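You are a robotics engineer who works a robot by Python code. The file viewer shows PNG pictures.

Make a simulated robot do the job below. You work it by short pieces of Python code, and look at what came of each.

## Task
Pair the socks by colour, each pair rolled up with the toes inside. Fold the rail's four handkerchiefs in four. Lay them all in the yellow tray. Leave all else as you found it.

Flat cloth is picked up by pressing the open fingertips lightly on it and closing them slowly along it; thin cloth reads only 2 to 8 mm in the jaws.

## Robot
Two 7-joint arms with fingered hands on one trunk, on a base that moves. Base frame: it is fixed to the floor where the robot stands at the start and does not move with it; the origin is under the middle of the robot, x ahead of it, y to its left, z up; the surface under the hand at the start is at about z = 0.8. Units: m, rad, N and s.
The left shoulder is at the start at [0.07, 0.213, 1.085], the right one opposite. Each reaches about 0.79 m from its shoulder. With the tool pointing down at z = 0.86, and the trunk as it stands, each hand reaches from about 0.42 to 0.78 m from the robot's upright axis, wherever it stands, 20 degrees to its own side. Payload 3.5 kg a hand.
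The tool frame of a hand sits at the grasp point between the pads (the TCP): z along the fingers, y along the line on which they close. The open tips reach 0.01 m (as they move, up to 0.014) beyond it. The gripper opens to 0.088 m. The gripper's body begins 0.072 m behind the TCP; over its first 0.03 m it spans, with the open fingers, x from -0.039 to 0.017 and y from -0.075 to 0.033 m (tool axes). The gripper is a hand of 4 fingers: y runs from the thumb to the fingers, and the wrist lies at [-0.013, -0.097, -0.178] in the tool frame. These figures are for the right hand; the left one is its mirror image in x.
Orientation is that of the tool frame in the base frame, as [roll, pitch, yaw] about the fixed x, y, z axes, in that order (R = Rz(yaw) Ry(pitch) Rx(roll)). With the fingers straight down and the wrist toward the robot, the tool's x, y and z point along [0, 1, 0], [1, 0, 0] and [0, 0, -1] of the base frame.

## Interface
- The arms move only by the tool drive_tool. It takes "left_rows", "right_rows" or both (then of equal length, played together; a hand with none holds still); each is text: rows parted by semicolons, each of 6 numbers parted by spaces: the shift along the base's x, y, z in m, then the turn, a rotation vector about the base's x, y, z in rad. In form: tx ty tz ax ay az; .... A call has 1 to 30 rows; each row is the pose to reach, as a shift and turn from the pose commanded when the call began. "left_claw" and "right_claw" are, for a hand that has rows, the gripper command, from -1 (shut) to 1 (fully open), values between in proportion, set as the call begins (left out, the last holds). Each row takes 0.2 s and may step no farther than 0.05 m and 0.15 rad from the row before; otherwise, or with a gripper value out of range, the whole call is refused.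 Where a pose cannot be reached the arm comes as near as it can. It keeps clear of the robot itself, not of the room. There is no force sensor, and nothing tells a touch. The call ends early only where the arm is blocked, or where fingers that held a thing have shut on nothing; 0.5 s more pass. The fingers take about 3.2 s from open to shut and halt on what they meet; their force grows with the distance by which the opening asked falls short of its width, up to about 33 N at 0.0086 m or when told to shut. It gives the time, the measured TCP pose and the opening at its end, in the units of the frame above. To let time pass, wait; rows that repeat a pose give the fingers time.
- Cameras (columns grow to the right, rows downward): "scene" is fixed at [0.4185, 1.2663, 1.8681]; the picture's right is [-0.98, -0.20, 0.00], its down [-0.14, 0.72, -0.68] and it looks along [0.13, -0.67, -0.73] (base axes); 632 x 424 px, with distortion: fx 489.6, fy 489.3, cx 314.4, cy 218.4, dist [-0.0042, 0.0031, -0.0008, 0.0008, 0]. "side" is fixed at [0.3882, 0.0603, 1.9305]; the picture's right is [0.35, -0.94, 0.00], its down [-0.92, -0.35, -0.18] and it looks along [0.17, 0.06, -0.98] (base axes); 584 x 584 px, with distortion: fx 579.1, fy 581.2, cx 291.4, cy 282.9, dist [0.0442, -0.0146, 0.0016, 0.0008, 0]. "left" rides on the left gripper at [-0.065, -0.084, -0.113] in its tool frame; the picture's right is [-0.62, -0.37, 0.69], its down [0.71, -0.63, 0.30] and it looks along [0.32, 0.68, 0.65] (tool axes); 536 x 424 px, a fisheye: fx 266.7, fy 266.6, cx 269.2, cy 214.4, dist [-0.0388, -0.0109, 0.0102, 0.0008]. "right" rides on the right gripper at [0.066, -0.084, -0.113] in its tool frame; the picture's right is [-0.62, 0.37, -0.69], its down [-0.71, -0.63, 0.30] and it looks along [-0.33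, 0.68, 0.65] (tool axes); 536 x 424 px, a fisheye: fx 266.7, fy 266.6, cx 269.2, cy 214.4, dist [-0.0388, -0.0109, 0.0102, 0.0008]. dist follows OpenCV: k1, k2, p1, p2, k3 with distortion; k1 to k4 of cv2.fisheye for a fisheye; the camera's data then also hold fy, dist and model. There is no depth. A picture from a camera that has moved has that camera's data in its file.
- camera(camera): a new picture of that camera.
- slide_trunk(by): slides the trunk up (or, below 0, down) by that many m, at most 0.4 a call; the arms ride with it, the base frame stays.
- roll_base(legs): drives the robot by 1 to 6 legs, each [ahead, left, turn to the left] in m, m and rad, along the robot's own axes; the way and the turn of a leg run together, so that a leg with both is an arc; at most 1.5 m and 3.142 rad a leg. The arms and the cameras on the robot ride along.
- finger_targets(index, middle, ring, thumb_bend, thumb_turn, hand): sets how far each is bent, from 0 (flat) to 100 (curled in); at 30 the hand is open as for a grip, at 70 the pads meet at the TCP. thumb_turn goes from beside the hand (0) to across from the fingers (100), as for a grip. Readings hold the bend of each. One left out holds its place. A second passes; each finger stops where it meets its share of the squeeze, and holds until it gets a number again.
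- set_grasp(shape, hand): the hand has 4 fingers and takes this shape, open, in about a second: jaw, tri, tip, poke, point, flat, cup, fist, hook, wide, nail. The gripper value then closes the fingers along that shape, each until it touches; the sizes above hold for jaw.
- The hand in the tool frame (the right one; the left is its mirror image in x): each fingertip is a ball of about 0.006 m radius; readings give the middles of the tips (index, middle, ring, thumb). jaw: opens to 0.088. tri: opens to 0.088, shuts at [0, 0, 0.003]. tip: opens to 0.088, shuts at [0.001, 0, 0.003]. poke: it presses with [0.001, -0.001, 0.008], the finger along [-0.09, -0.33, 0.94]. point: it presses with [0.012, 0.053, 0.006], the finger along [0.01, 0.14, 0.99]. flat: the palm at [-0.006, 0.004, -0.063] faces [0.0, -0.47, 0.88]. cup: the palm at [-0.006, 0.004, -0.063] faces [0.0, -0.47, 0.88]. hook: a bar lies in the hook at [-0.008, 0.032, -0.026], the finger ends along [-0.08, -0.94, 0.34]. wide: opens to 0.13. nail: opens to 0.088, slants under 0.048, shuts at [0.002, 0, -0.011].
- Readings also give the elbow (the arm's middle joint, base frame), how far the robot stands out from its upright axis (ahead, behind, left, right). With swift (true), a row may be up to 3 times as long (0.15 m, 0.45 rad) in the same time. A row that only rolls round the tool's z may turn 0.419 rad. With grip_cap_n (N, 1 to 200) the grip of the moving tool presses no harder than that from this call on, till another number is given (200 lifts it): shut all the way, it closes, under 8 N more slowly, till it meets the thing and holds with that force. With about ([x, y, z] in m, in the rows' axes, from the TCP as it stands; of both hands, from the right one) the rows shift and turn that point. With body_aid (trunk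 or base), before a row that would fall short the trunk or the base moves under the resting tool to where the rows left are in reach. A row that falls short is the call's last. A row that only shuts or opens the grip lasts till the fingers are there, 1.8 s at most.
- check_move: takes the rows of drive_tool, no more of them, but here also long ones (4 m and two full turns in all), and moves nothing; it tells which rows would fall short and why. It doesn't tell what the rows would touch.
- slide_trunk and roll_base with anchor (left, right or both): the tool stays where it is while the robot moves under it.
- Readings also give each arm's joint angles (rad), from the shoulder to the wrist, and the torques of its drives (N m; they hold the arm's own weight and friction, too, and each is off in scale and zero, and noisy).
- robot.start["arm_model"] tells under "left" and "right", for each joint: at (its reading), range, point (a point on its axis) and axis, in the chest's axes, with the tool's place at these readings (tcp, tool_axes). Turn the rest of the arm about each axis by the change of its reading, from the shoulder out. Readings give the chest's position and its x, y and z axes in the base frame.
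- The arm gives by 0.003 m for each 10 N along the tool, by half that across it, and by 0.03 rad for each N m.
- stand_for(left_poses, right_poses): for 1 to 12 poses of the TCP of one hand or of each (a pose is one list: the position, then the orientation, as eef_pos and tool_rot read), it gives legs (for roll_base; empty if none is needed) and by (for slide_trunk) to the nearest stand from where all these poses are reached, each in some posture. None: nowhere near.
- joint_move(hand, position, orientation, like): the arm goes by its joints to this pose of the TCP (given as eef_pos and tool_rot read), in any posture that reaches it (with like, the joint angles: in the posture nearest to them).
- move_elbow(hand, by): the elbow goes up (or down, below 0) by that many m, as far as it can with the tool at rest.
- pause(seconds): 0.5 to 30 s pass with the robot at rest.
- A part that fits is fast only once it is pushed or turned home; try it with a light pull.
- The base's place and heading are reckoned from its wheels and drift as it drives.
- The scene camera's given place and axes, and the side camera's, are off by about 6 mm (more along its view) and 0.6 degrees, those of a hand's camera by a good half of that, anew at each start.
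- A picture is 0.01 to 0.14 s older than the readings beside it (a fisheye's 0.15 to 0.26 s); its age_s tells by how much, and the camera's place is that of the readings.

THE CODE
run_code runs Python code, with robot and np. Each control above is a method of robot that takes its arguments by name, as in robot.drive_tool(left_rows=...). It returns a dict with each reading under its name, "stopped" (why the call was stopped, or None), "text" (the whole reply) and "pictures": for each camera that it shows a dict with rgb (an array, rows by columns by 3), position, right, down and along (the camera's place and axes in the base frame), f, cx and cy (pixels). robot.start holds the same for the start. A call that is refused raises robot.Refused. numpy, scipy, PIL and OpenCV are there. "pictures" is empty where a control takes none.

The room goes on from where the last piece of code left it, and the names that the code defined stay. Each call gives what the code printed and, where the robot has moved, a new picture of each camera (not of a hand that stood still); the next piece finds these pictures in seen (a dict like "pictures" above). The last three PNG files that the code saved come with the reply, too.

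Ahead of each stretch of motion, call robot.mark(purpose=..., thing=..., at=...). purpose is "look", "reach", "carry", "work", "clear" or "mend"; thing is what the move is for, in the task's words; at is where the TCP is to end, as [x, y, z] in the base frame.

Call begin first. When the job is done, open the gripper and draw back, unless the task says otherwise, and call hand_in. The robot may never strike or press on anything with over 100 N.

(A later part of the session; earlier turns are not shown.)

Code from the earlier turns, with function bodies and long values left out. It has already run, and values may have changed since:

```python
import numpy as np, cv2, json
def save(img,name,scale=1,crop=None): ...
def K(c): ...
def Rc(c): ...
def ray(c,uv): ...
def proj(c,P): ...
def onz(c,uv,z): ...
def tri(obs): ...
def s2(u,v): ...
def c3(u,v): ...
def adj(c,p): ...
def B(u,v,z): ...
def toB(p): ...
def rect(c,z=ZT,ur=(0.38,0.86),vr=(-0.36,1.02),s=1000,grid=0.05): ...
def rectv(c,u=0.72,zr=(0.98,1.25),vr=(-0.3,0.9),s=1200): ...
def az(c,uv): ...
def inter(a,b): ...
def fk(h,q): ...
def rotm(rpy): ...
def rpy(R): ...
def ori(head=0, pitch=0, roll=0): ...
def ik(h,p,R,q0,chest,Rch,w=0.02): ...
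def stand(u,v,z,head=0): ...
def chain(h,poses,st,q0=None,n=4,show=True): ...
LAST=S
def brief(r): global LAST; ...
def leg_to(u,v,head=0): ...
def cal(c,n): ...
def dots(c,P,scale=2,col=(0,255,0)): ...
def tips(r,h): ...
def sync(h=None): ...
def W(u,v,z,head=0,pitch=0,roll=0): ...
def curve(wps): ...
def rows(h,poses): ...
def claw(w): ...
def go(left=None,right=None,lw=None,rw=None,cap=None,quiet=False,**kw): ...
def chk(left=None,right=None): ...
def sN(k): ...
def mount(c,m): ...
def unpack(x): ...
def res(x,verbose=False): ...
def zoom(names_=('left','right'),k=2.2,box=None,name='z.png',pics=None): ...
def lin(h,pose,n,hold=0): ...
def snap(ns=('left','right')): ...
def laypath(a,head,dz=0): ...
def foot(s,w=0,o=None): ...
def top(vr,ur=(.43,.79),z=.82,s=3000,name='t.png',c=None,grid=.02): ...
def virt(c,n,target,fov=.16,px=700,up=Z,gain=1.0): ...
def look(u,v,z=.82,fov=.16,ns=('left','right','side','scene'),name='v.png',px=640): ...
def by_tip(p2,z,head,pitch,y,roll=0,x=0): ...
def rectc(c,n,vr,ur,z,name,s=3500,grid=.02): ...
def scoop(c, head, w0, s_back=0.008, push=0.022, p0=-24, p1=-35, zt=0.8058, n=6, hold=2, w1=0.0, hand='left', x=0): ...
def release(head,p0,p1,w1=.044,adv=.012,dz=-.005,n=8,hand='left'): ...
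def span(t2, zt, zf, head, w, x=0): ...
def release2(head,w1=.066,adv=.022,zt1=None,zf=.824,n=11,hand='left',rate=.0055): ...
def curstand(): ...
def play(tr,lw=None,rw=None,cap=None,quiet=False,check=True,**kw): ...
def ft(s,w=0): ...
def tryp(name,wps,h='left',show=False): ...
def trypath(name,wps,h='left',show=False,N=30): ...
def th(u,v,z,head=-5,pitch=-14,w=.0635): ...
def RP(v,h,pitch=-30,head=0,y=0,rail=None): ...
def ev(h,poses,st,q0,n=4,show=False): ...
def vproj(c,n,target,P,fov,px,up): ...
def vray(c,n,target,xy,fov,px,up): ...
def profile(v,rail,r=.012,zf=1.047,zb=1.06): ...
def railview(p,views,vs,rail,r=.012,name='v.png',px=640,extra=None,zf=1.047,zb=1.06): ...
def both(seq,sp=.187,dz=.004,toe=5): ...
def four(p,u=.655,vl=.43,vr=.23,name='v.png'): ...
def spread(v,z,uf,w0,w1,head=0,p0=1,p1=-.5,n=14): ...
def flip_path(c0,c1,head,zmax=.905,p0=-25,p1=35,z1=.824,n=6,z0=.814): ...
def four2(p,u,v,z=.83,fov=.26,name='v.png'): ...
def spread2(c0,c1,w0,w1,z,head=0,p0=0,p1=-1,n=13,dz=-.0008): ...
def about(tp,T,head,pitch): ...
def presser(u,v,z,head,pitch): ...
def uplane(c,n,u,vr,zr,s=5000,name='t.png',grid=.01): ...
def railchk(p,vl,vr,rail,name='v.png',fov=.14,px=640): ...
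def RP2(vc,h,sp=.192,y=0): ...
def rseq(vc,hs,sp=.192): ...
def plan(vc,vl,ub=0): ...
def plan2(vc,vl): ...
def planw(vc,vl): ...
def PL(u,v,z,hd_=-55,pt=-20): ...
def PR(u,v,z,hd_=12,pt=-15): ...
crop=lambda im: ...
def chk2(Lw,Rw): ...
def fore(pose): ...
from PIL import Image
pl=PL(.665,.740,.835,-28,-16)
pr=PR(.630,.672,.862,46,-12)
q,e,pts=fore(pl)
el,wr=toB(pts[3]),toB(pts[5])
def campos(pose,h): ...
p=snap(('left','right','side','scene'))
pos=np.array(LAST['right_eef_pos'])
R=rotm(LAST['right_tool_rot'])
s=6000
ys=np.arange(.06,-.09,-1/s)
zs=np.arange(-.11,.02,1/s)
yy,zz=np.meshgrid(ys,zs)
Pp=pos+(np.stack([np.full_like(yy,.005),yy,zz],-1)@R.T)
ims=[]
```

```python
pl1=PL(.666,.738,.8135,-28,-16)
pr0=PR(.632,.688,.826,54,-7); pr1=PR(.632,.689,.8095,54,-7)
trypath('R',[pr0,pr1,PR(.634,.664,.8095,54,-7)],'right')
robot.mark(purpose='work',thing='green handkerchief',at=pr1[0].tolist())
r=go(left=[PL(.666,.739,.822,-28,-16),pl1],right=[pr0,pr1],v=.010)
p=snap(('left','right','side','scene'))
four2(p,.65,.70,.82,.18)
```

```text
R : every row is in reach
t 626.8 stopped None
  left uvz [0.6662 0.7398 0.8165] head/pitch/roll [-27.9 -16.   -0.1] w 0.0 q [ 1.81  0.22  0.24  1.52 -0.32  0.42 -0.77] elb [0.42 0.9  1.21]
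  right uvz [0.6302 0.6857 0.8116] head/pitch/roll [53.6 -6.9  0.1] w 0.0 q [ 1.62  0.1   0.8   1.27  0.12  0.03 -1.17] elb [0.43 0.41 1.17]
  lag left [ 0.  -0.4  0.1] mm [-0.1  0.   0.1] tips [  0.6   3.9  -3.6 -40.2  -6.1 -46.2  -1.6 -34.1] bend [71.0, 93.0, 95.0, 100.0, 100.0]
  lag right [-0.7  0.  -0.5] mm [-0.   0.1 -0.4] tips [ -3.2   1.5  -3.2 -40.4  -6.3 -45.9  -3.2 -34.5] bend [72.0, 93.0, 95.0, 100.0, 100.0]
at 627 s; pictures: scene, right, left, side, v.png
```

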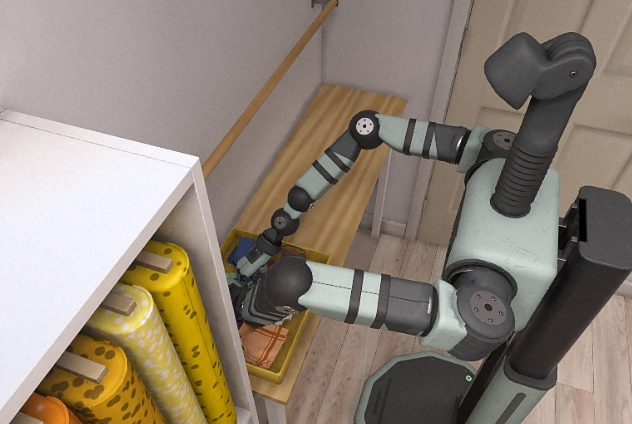

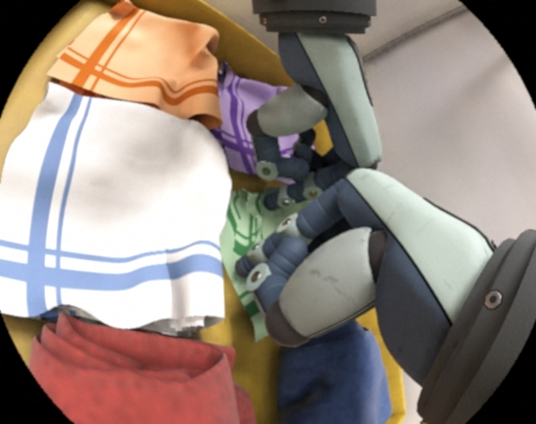

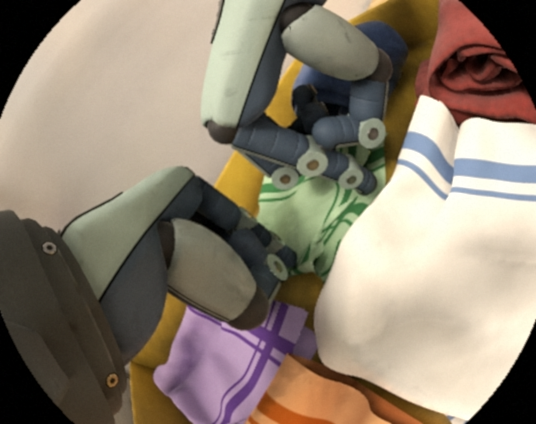

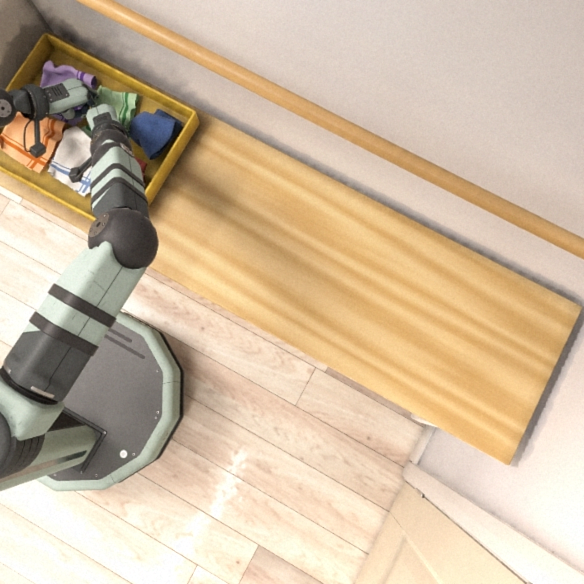

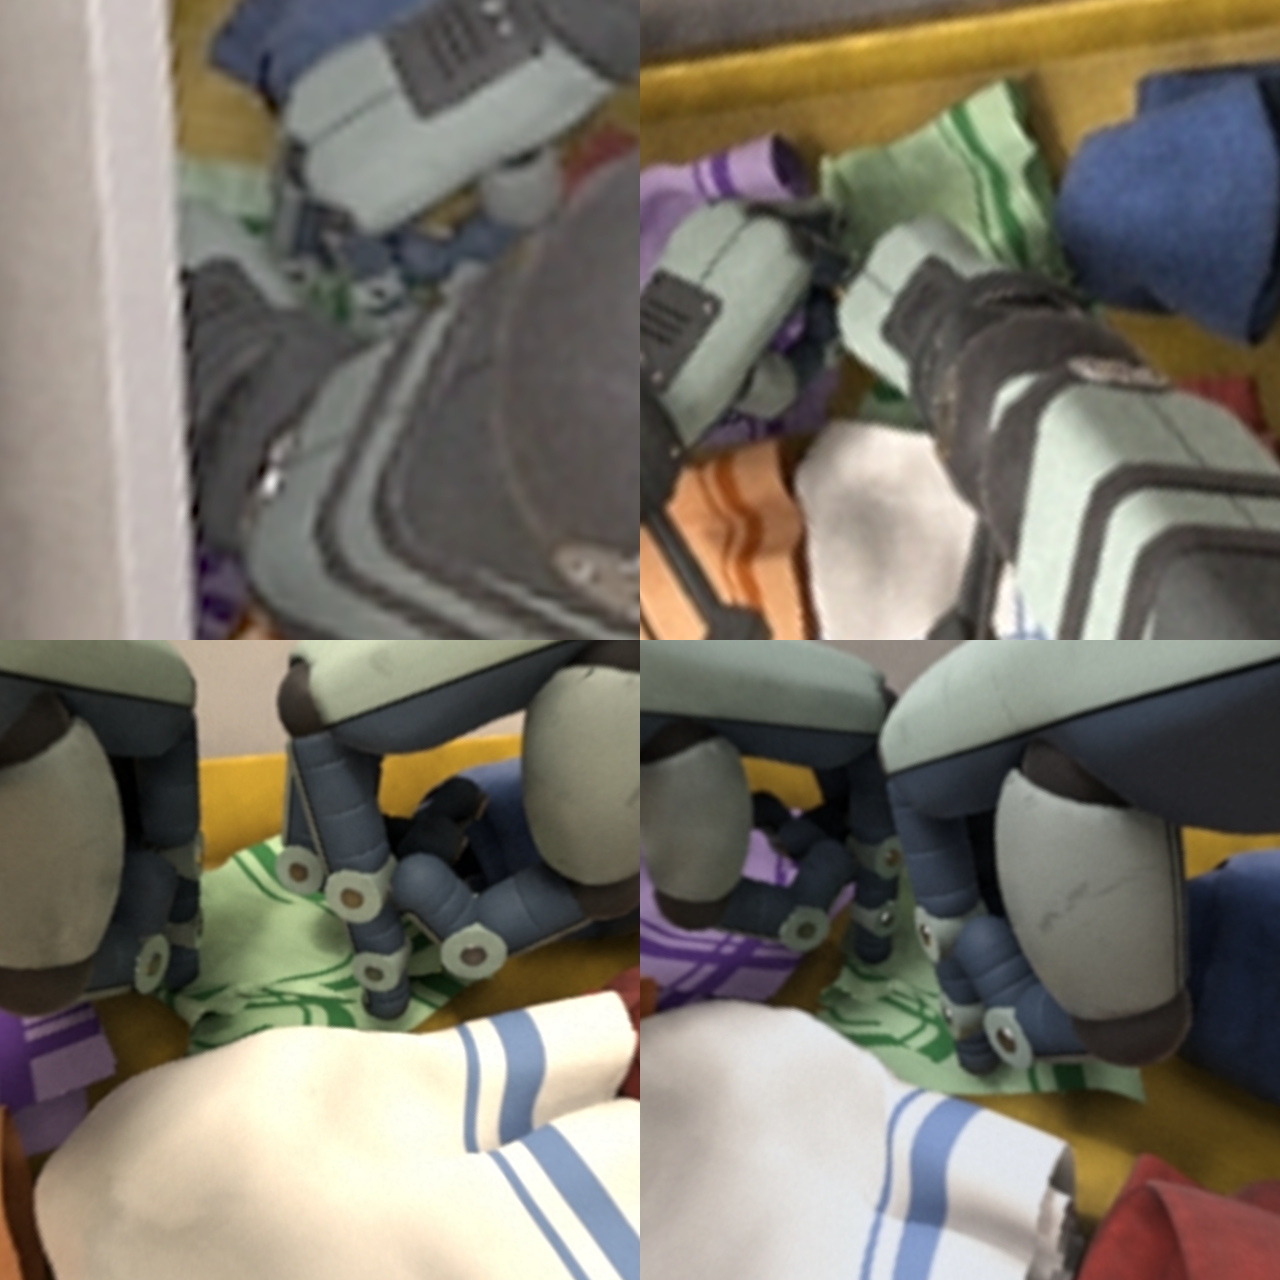

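```python
pl1=PL(.666,.738,.811,-28,-16); pr1=PR(.633,.689,.8075,54,-7)
r=go(left=[pl1],right=[pr1],n=2)
p=snap(('left','right','side','scene'))
four2(p,.645,.70,.815,.13)
```

```text
t 627.6 stopped None
  left uvz [0.6669 0.7397 0.8161] head/pitch/roll [-27.9 -16.2  -0.1] w 0.0 q [ 1.8   0.22  0.24  1.51 -0.32  0.42 -0.77] elb [0.42 0.9  1.21]
  right uvz [0.6316 0.6854 0.8098] head/pitch/roll [53.6 -6.9  0.1] w 0.0 q [ 1.61  0.1   0.8   1.26  0.11  0.02 -1.17] elb [0.43 0.41 1.17]
  lag left [ 0.7 -0.5  2.2] mm [-0.2 -0.1  0.1] tips [ -0.4   1.6  -3.6 -40.2  -6.1 -46.2  -1.6 -34.1] bend [71.0, 93.0, 95.0, 100.0, 100.0]
  lag right [-0.2 -0.3 -0.3] mm [-0.   0.1 -0.4] tips [ -3.2   1.5  -3.2 -40.4  -6.3 -45.9  -3.2 -34.5] bend [72.0, 93.0, 95.0, 100.0, 100.0]
at 628 s; pictures: scene, side, v.png
```

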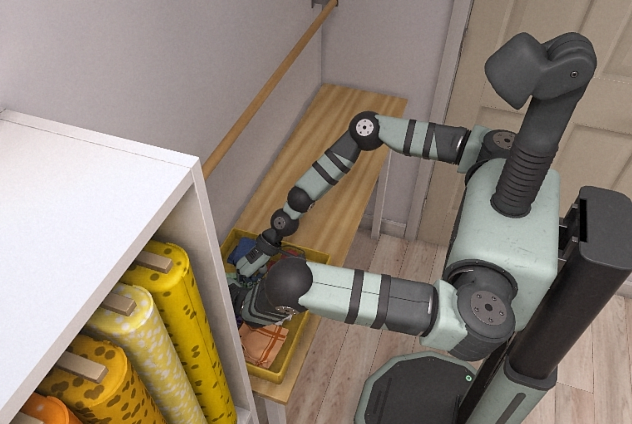

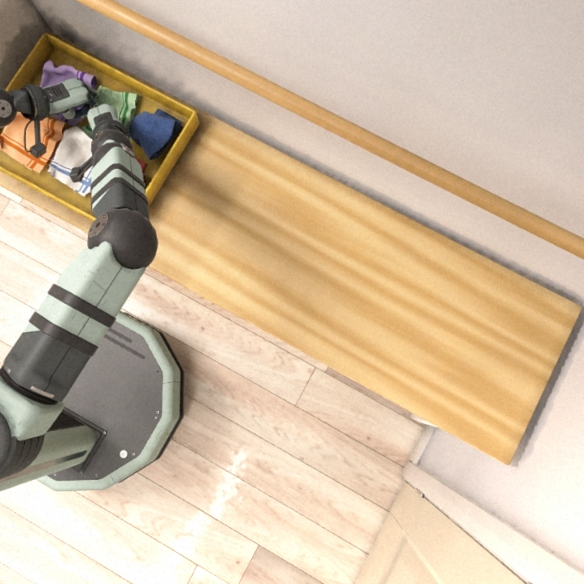

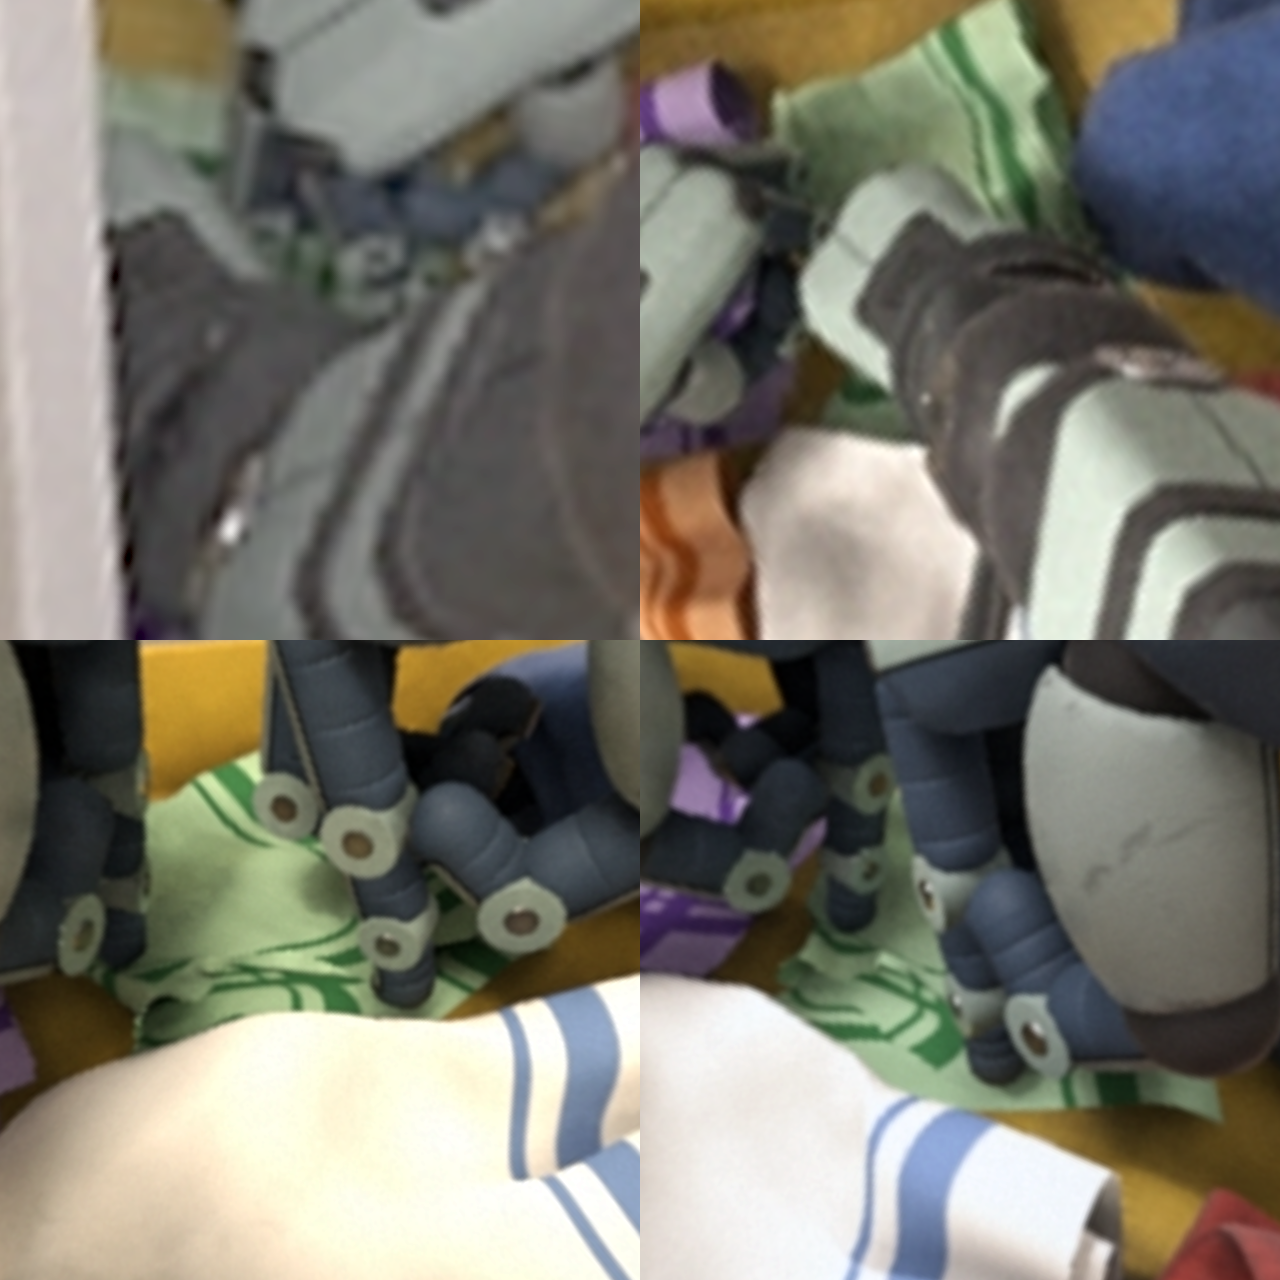

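```python
pr2=PR(.635,.668,.8068,54,-7)
robot.mark(purpose='work',thing='green handkerchief',at=pr2[0].tolist())
r=go(right=[PR(.6333,.687,.8068,54,-7),pr2],v=.004)
p=snap(('left','right','side','scene'))
four2(p,.645,.69,.815,.13)
```

```text
t 629.5 stopped None
  left uvz [0.6662 0.7393 0.8158] head/pitch/roll [-27.9 -16.1  -0.1] w 0.0 q [ 1.8   0.22  0.24  1.51 -0.32  0.42 -0.77] elb [0.42 0.9  1.21]
  right uvz [0.6332 0.664  0.8093] head/pitch/roll [53.5 -6.9  0.2] w 0.0 q [ 1.62  0.15  0.77  1.29  0.08  0.01 -1.19] elb [0.43 0.39 1.17]
  lag right [-0.7 -0.7 -0.1] mm [ 0.   0.2 -0.5] tips [ -3.2   1.5  -3.2 -40.4  -6.3 -45.9  -3.2 -34.5] bend [72.0, 93.0, 95.0, 100.0, 100.0]
at 630 s; pictures: scene, right, side, v.png
```

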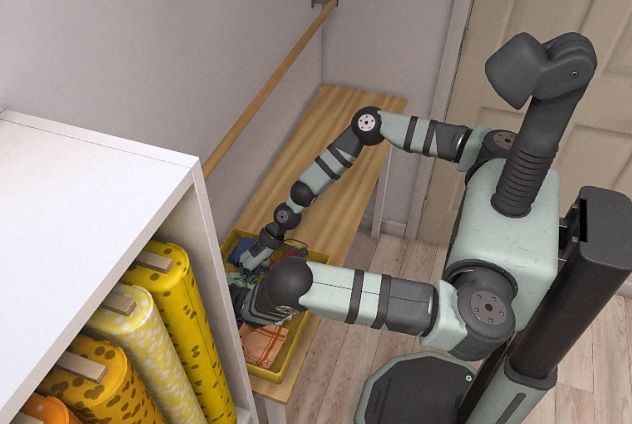

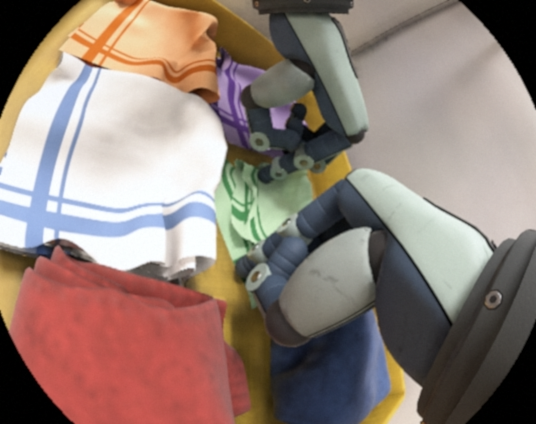

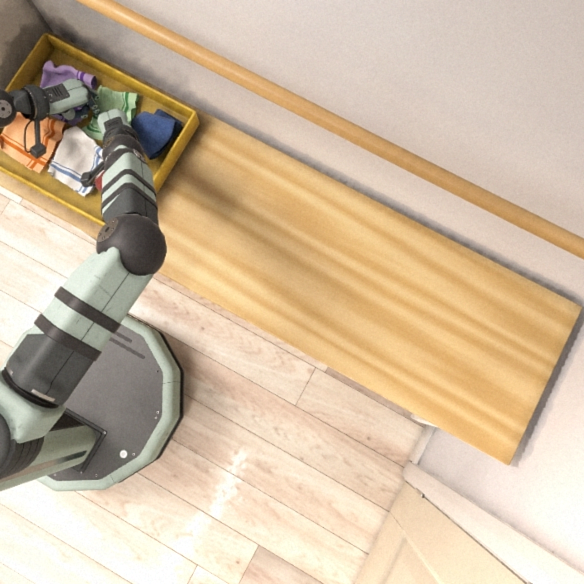

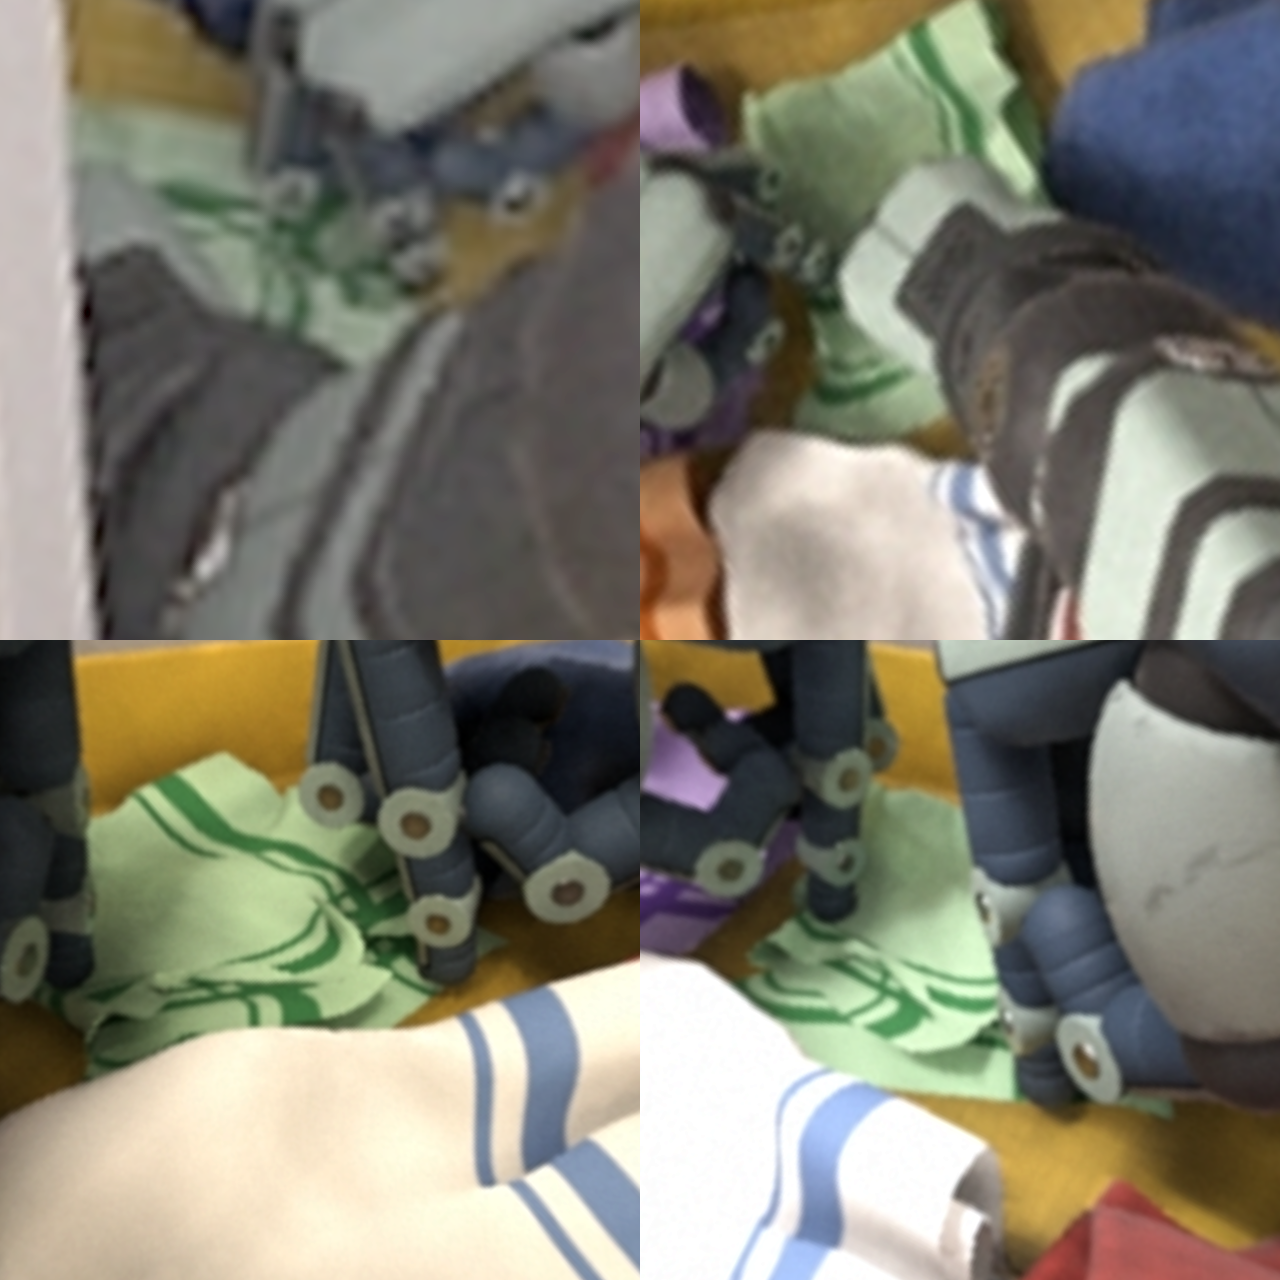

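```python
rectc(p['left'],'left',(.63,.77),(.59,.72),.811,'tl.png',s=6000,grid=.01)
rectc(p['right'],'right',(.63,.77),(.59,.72),.811,'tr.png',s=6000,grid=.01)
print(np.round(toB(tips(LAST,'right')[0]),4),np.round(toB(tips(LAST,'left')[0]),4))
```

```text
[0.629  0.6634 0.8074] [0.6674 0.7365 0.8133]
at 630 s; pictures: tl.png, tr.png
```

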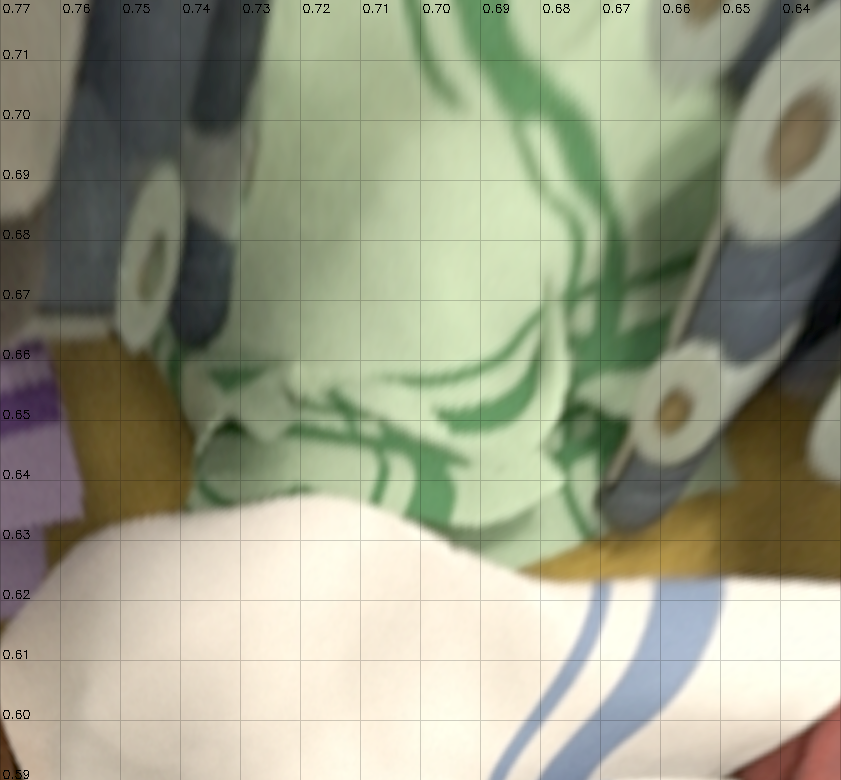

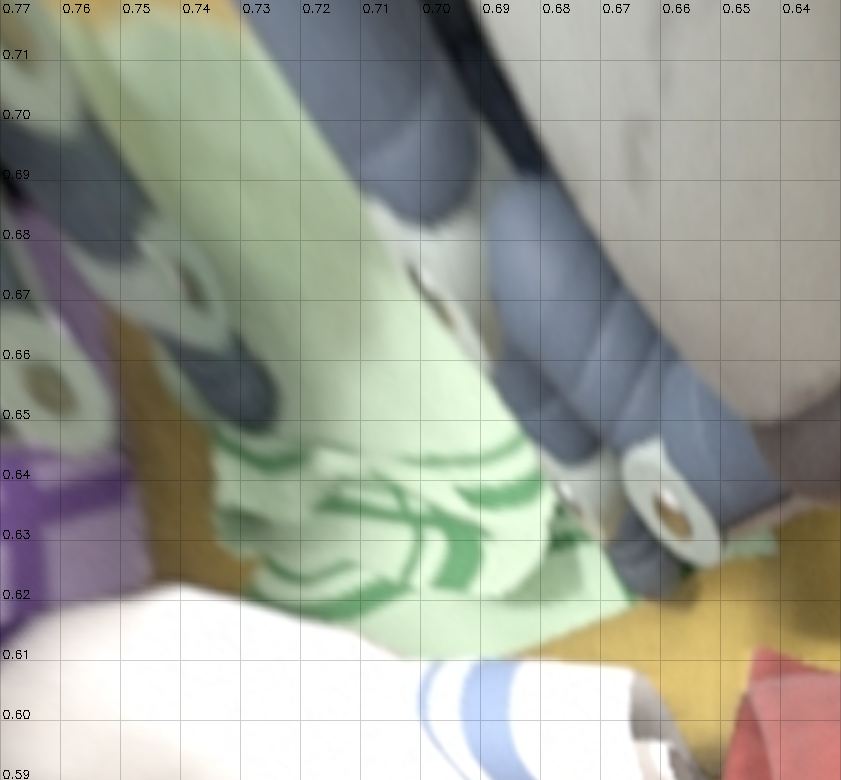

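```python
pr1=PR(.643,.695,.806,57,-11)
robot.mark(purpose='work',thing='green handkerchief',at=pr1[0].tolist())
r=go(right=[PR(.635,.670,.824,55,-8),PR(.642,.693,.826,57,-11),PR(.643,.695,.815,57,-11),pr1],v=.009)
p=snap(('left','right','side','scene'))
four2(p,.645,.70,.825,.16)
rectc(p['right'],'right',(.63,.77),(.59,.72),.811,'tr.png',s=6000,grid=.01)
```

```text
t 632.4 stopped None
  left uvz [0.6663 0.7391 0.8153] head/pitch/roll [-27.9 -16.1  -0.1] w 0.0 q [ 1.8   0.21  0.24  1.51 -0.32  0.42 -0.77] elb [0.42 0.9  1.21]
  right uvz [0.6416 0.6912 0.8096] head/pitch/roll [ 56.8 -11.1   0.1] w 0.0 q [ 1.58  0.1   0.77  1.2  -0.01 -0.02 -1.23] elb [0.42 0.41 1.15]
  lag right [-0.3 -0.3  1.2] mm [ 0.1  0.  -0.2] tips [ -3.2   1.5  -3.2 -40.4  -6.3 -45.9  -3.2 -34.5] bend [72.0, 93.0, 95.0, 100.0, 100.0]
at 632 s; pictures: scene, right, side, v.png, tr.png
```

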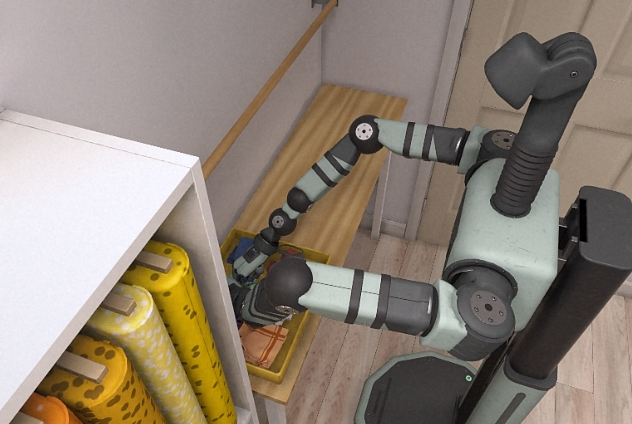

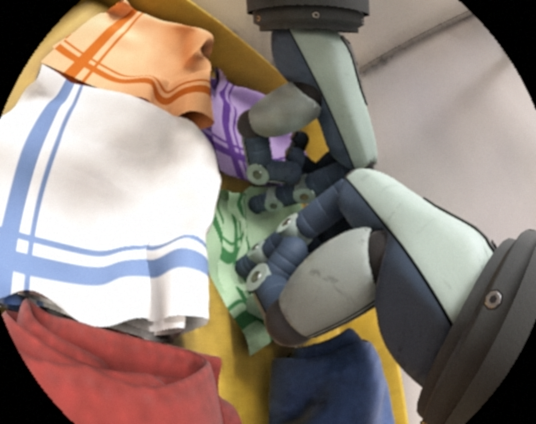

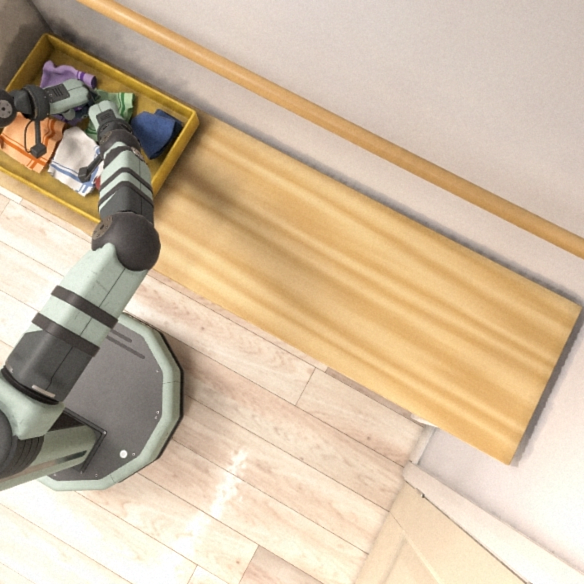

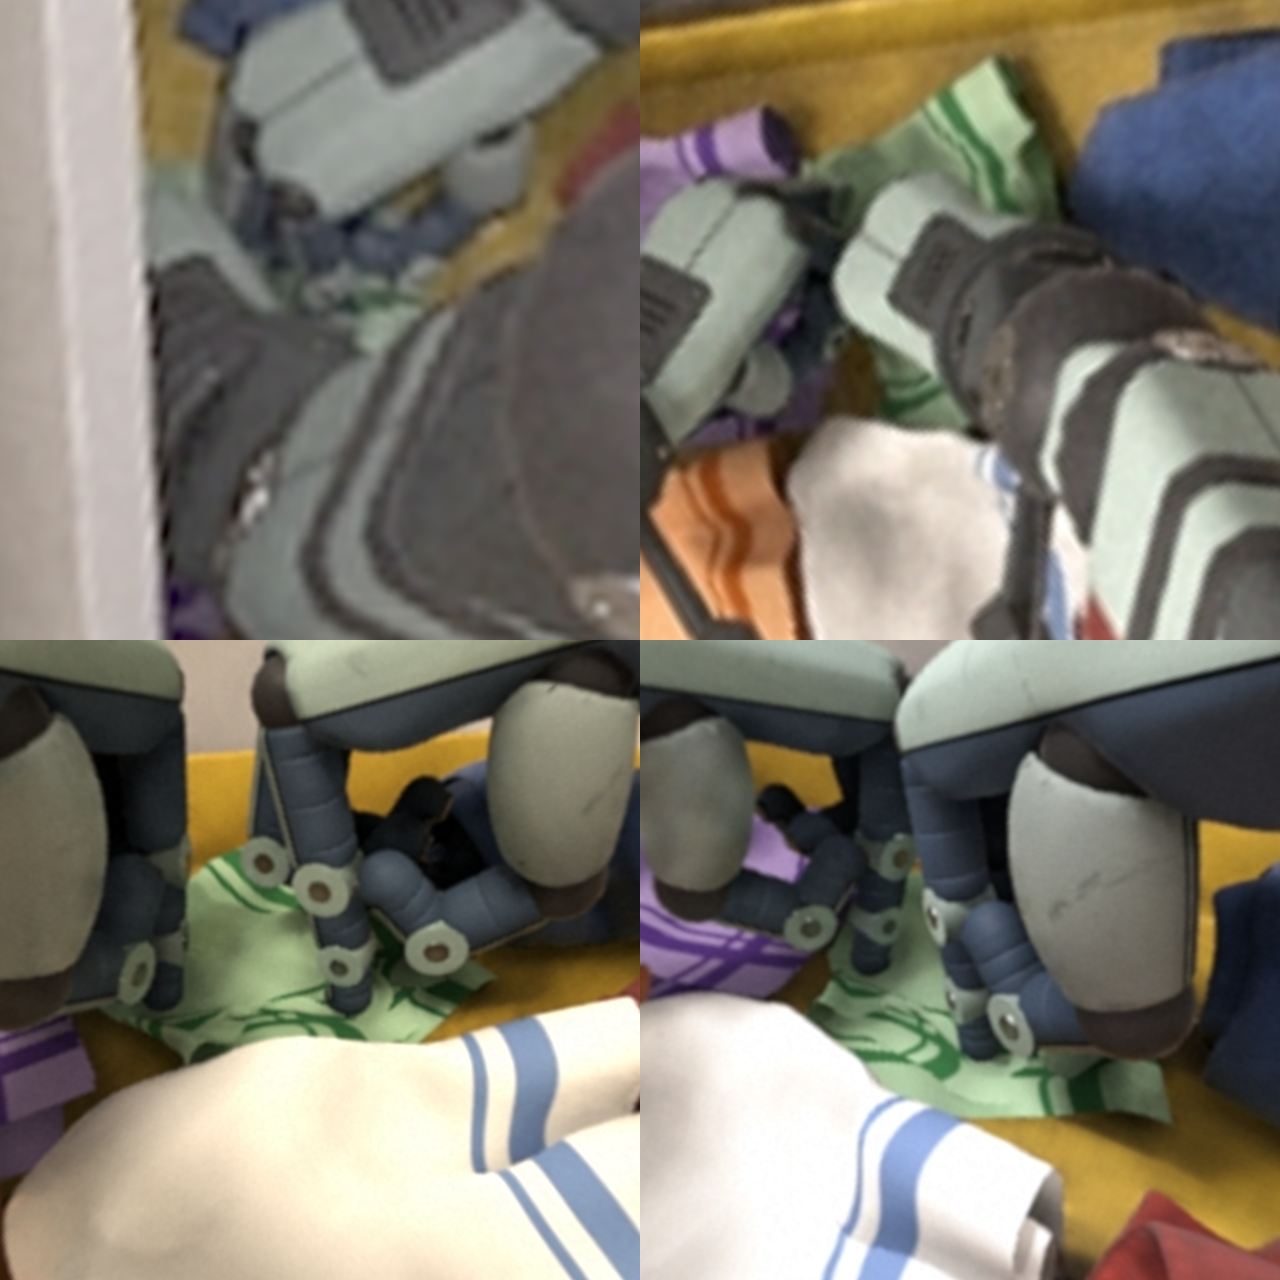

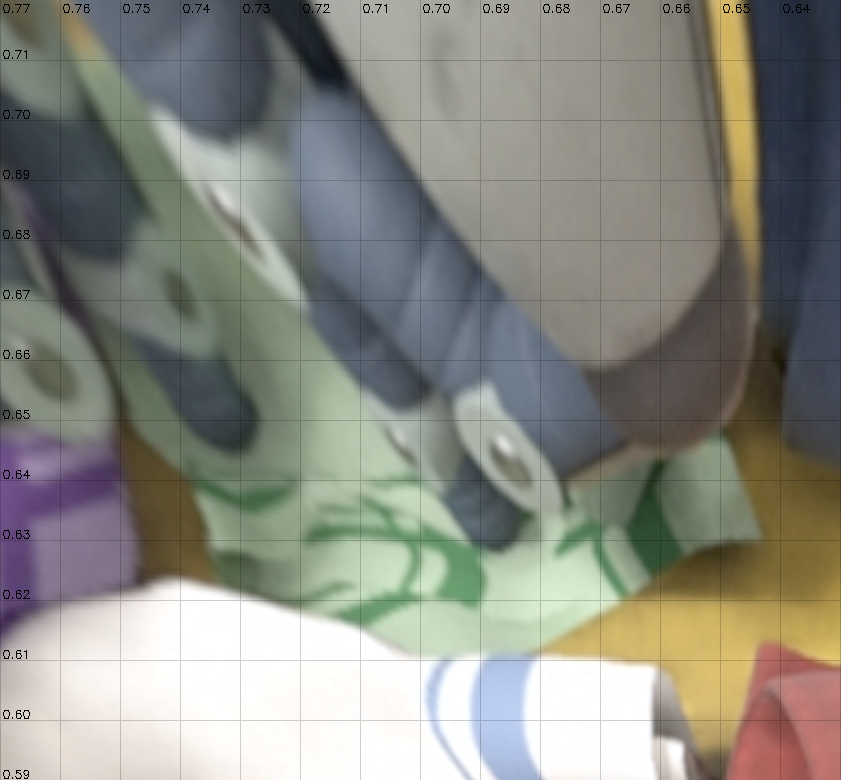

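```python
pr2=PR(.644,.674,.8052,57,-10)
robot.mark(purpose='work',thing='green handkerchief',at=pr2[0].tolist())
r=go(right=[PR(.643,.693,.8052,57,-11),pr2],v=.0035)
p=snap(('left','right','side','scene'))
four2(p,.645,.69,.82,.14)
rectc(p['left'],'left',(.63,.77),(.59,.72),.811,'tl.png',s=6000,grid=.01)
rectc(p['right'],'right',(.63,.77),(.59,.72),.811,'tr.png',s=6000,grid=.01)
```

```text
t 634.5 stopped None
  left uvz [0.6662 0.7386 0.8147] head/pitch/roll [-27.9 -16.1  -0.2] w 0.0 q [ 1.8   0.21  0.24  1.51 -0.32  0.42 -0.77] elb [0.42 0.9  1.21]
  right uvz [0.6428 0.6719 0.8097] head/pitch/roll [ 57.  -10.3   0.1] w 0.0 q [ 1.59  0.14  0.75  1.22 -0.02 -0.05 -1.24] elb [0.42 0.39 1.16]
  lag right [-0.1  1.3  2.1] mm [ 0.3 -0.1  0. ] tips [  0.6   3.6  -3.2 -40.4  -6.3 -45.9  -2.8 -35.3] bend [71.0, 93.0, 95.0, 100.0, 100.0]
at 635 s; pictures: scene, right, side, v.png, tl.png, tr.png
```

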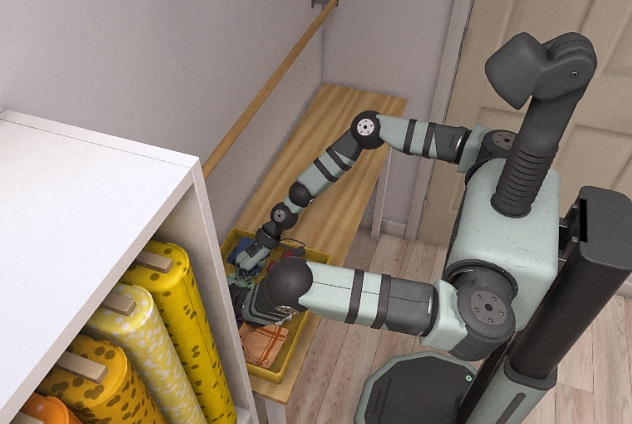

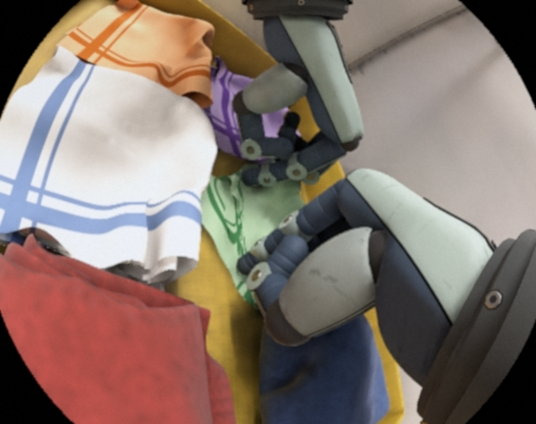

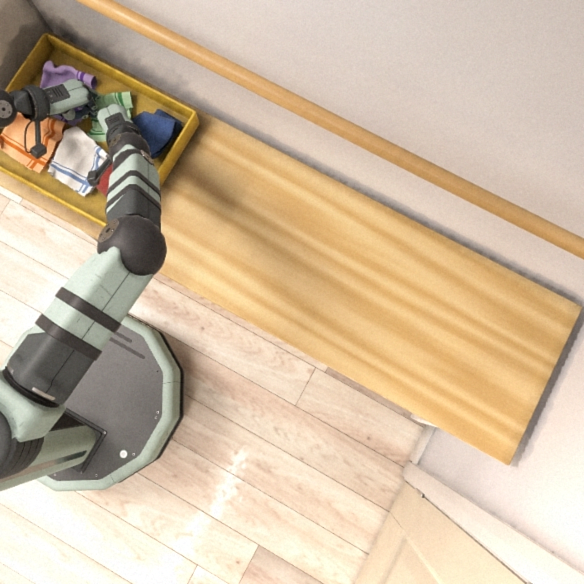

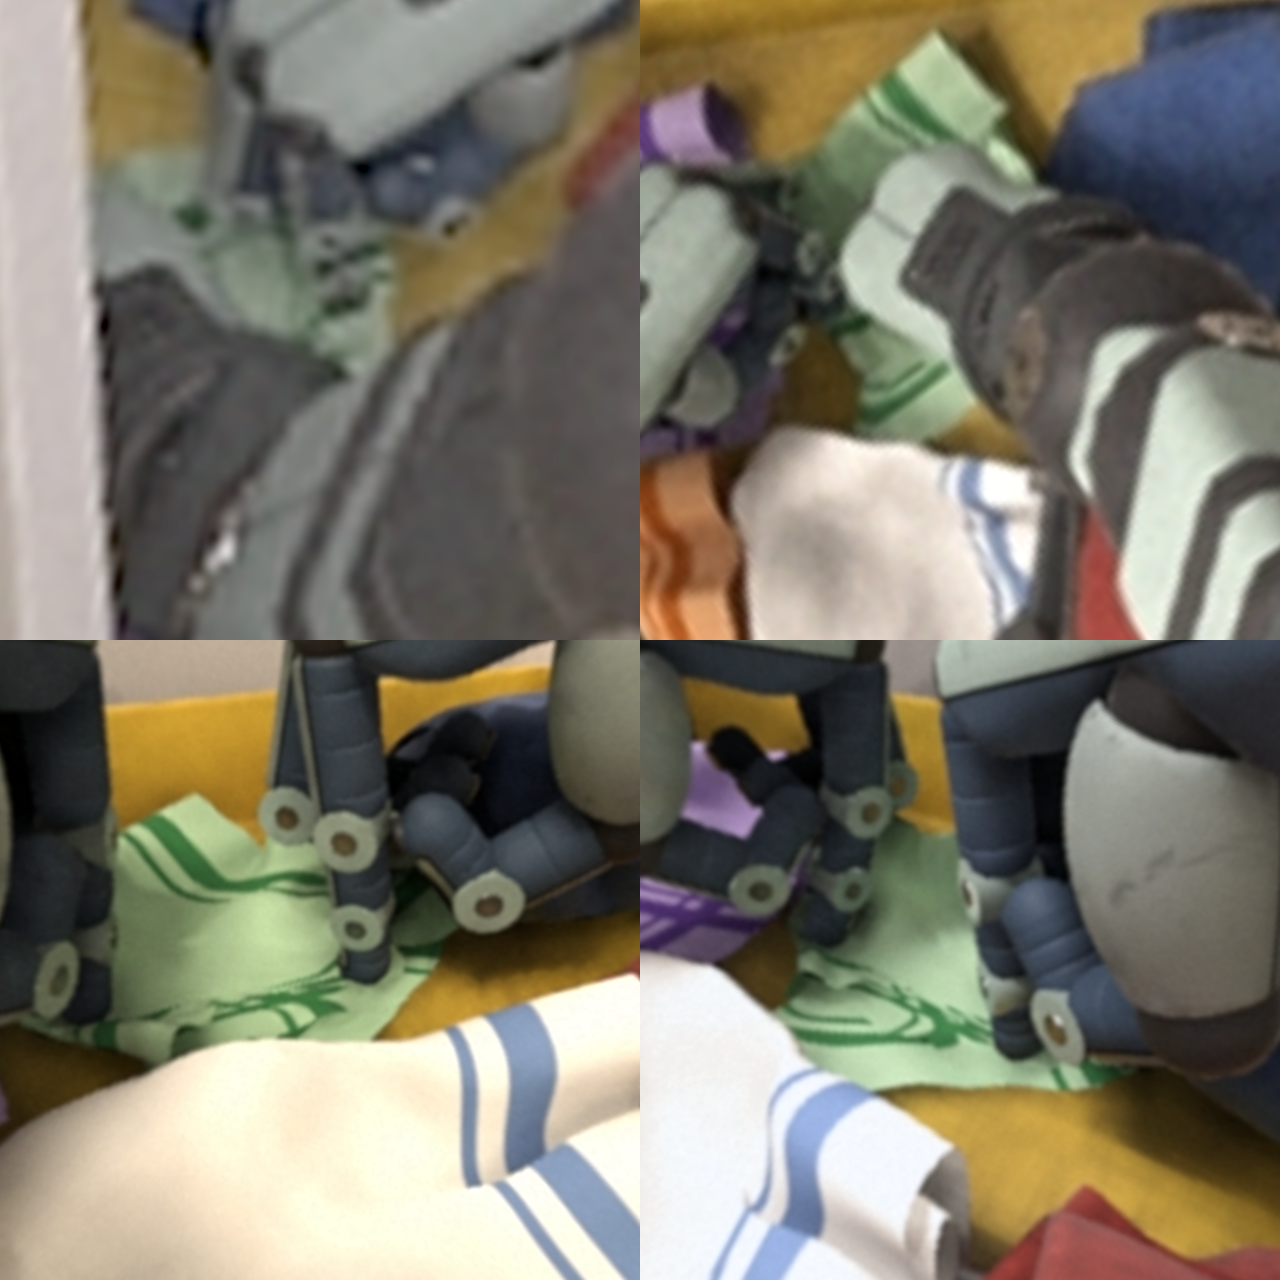

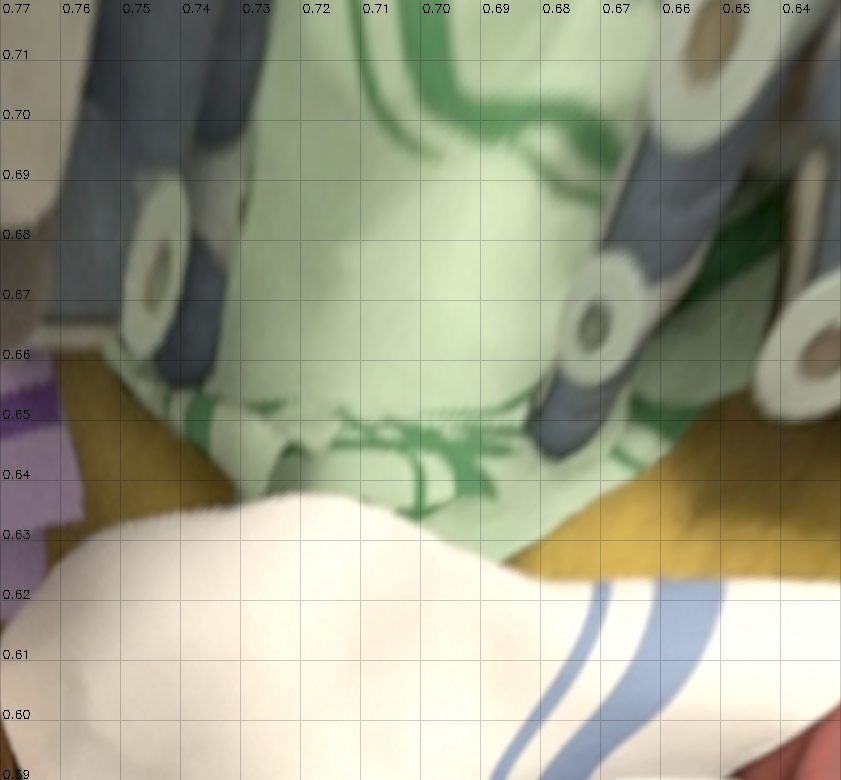

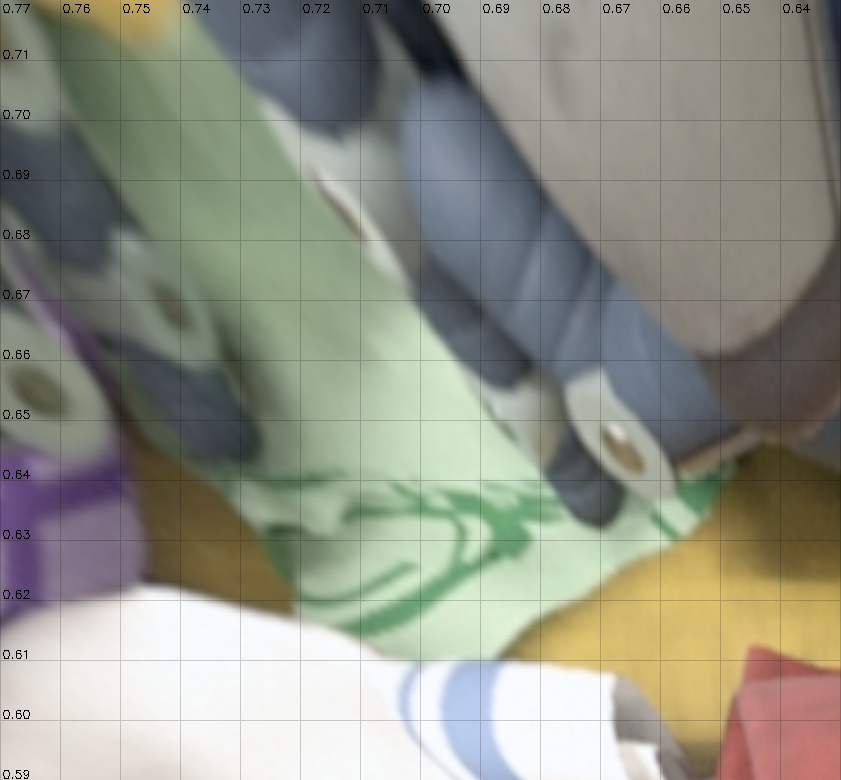

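```python
pl=PL(.650,.760,.885,-24,-16); pr=PR(.630,.640,.895,40,-12)
q,e,pts=fore(pl); print(np.round(toB(pts[5]),3))
robot.mark(purpose='clear',thing='green handkerchief',at=pr[0].tolist())
r=go(left=[PL(.666,.739,.826,-28,-16),PL(.660,.746,.86,-26,-16),pl],right=[PR(.644,.675,.822,57,-10),PR(.638,.672,.865,52,-11),pr],v=.015)
p=snap(('left','right','side','scene'))
four2(p,.665,.70,.815,.17)
rectc(p['left'],'left',(.62,.80),(.59,.76),.812,'tl.png',s=5000,grid=.01)
rectc(p['right'],'right',(.62,.80),(.59,.76),.812,'tr.png',s=5000,grid=.01)
```

```text
[0.403 0.897 1.032]
t 637.6 stopped None
  left uvz [0.6493 0.7611 0.8885] head/pitch/roll [-24.2 -16.   -0.3] w 0.0 q [ 2.06  0.28  0.22  1.77 -0.24  0.45 -0.72] elb [0.39 0.92 1.28]
  right uvz [0.6274 0.6361 0.8973] head/pitch/roll [ 40.  -11.9  -0.1] w 0.0 q [ 1.85  0.32  0.84  1.67  0.22  0.3  -0.99] elb [0.41 0.34 1.23]
  lag left [-0.7 -1.1  0.6] mm [-0.3  0.1 -0.2] tips [ -1.7   2.6  -3.6 -40.2  -6.1 -46.2  -3.4 -34.5] bend [71.0, 93.0, 95.0, 100.0, 100.0]
  lag right [-0.5 -0.9 -0. ] mm [-0.1  0.  -0. ] tips [ -1.3   1.9  -3.2 -40.4  -6.3 -45.9  -2.8 -35.3] bend [71.0, 93.0, 95.0, 100.0, 100.0]
at 638 s; pictures: scene, right, left, side, v.png, tl.png, tr.png
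```

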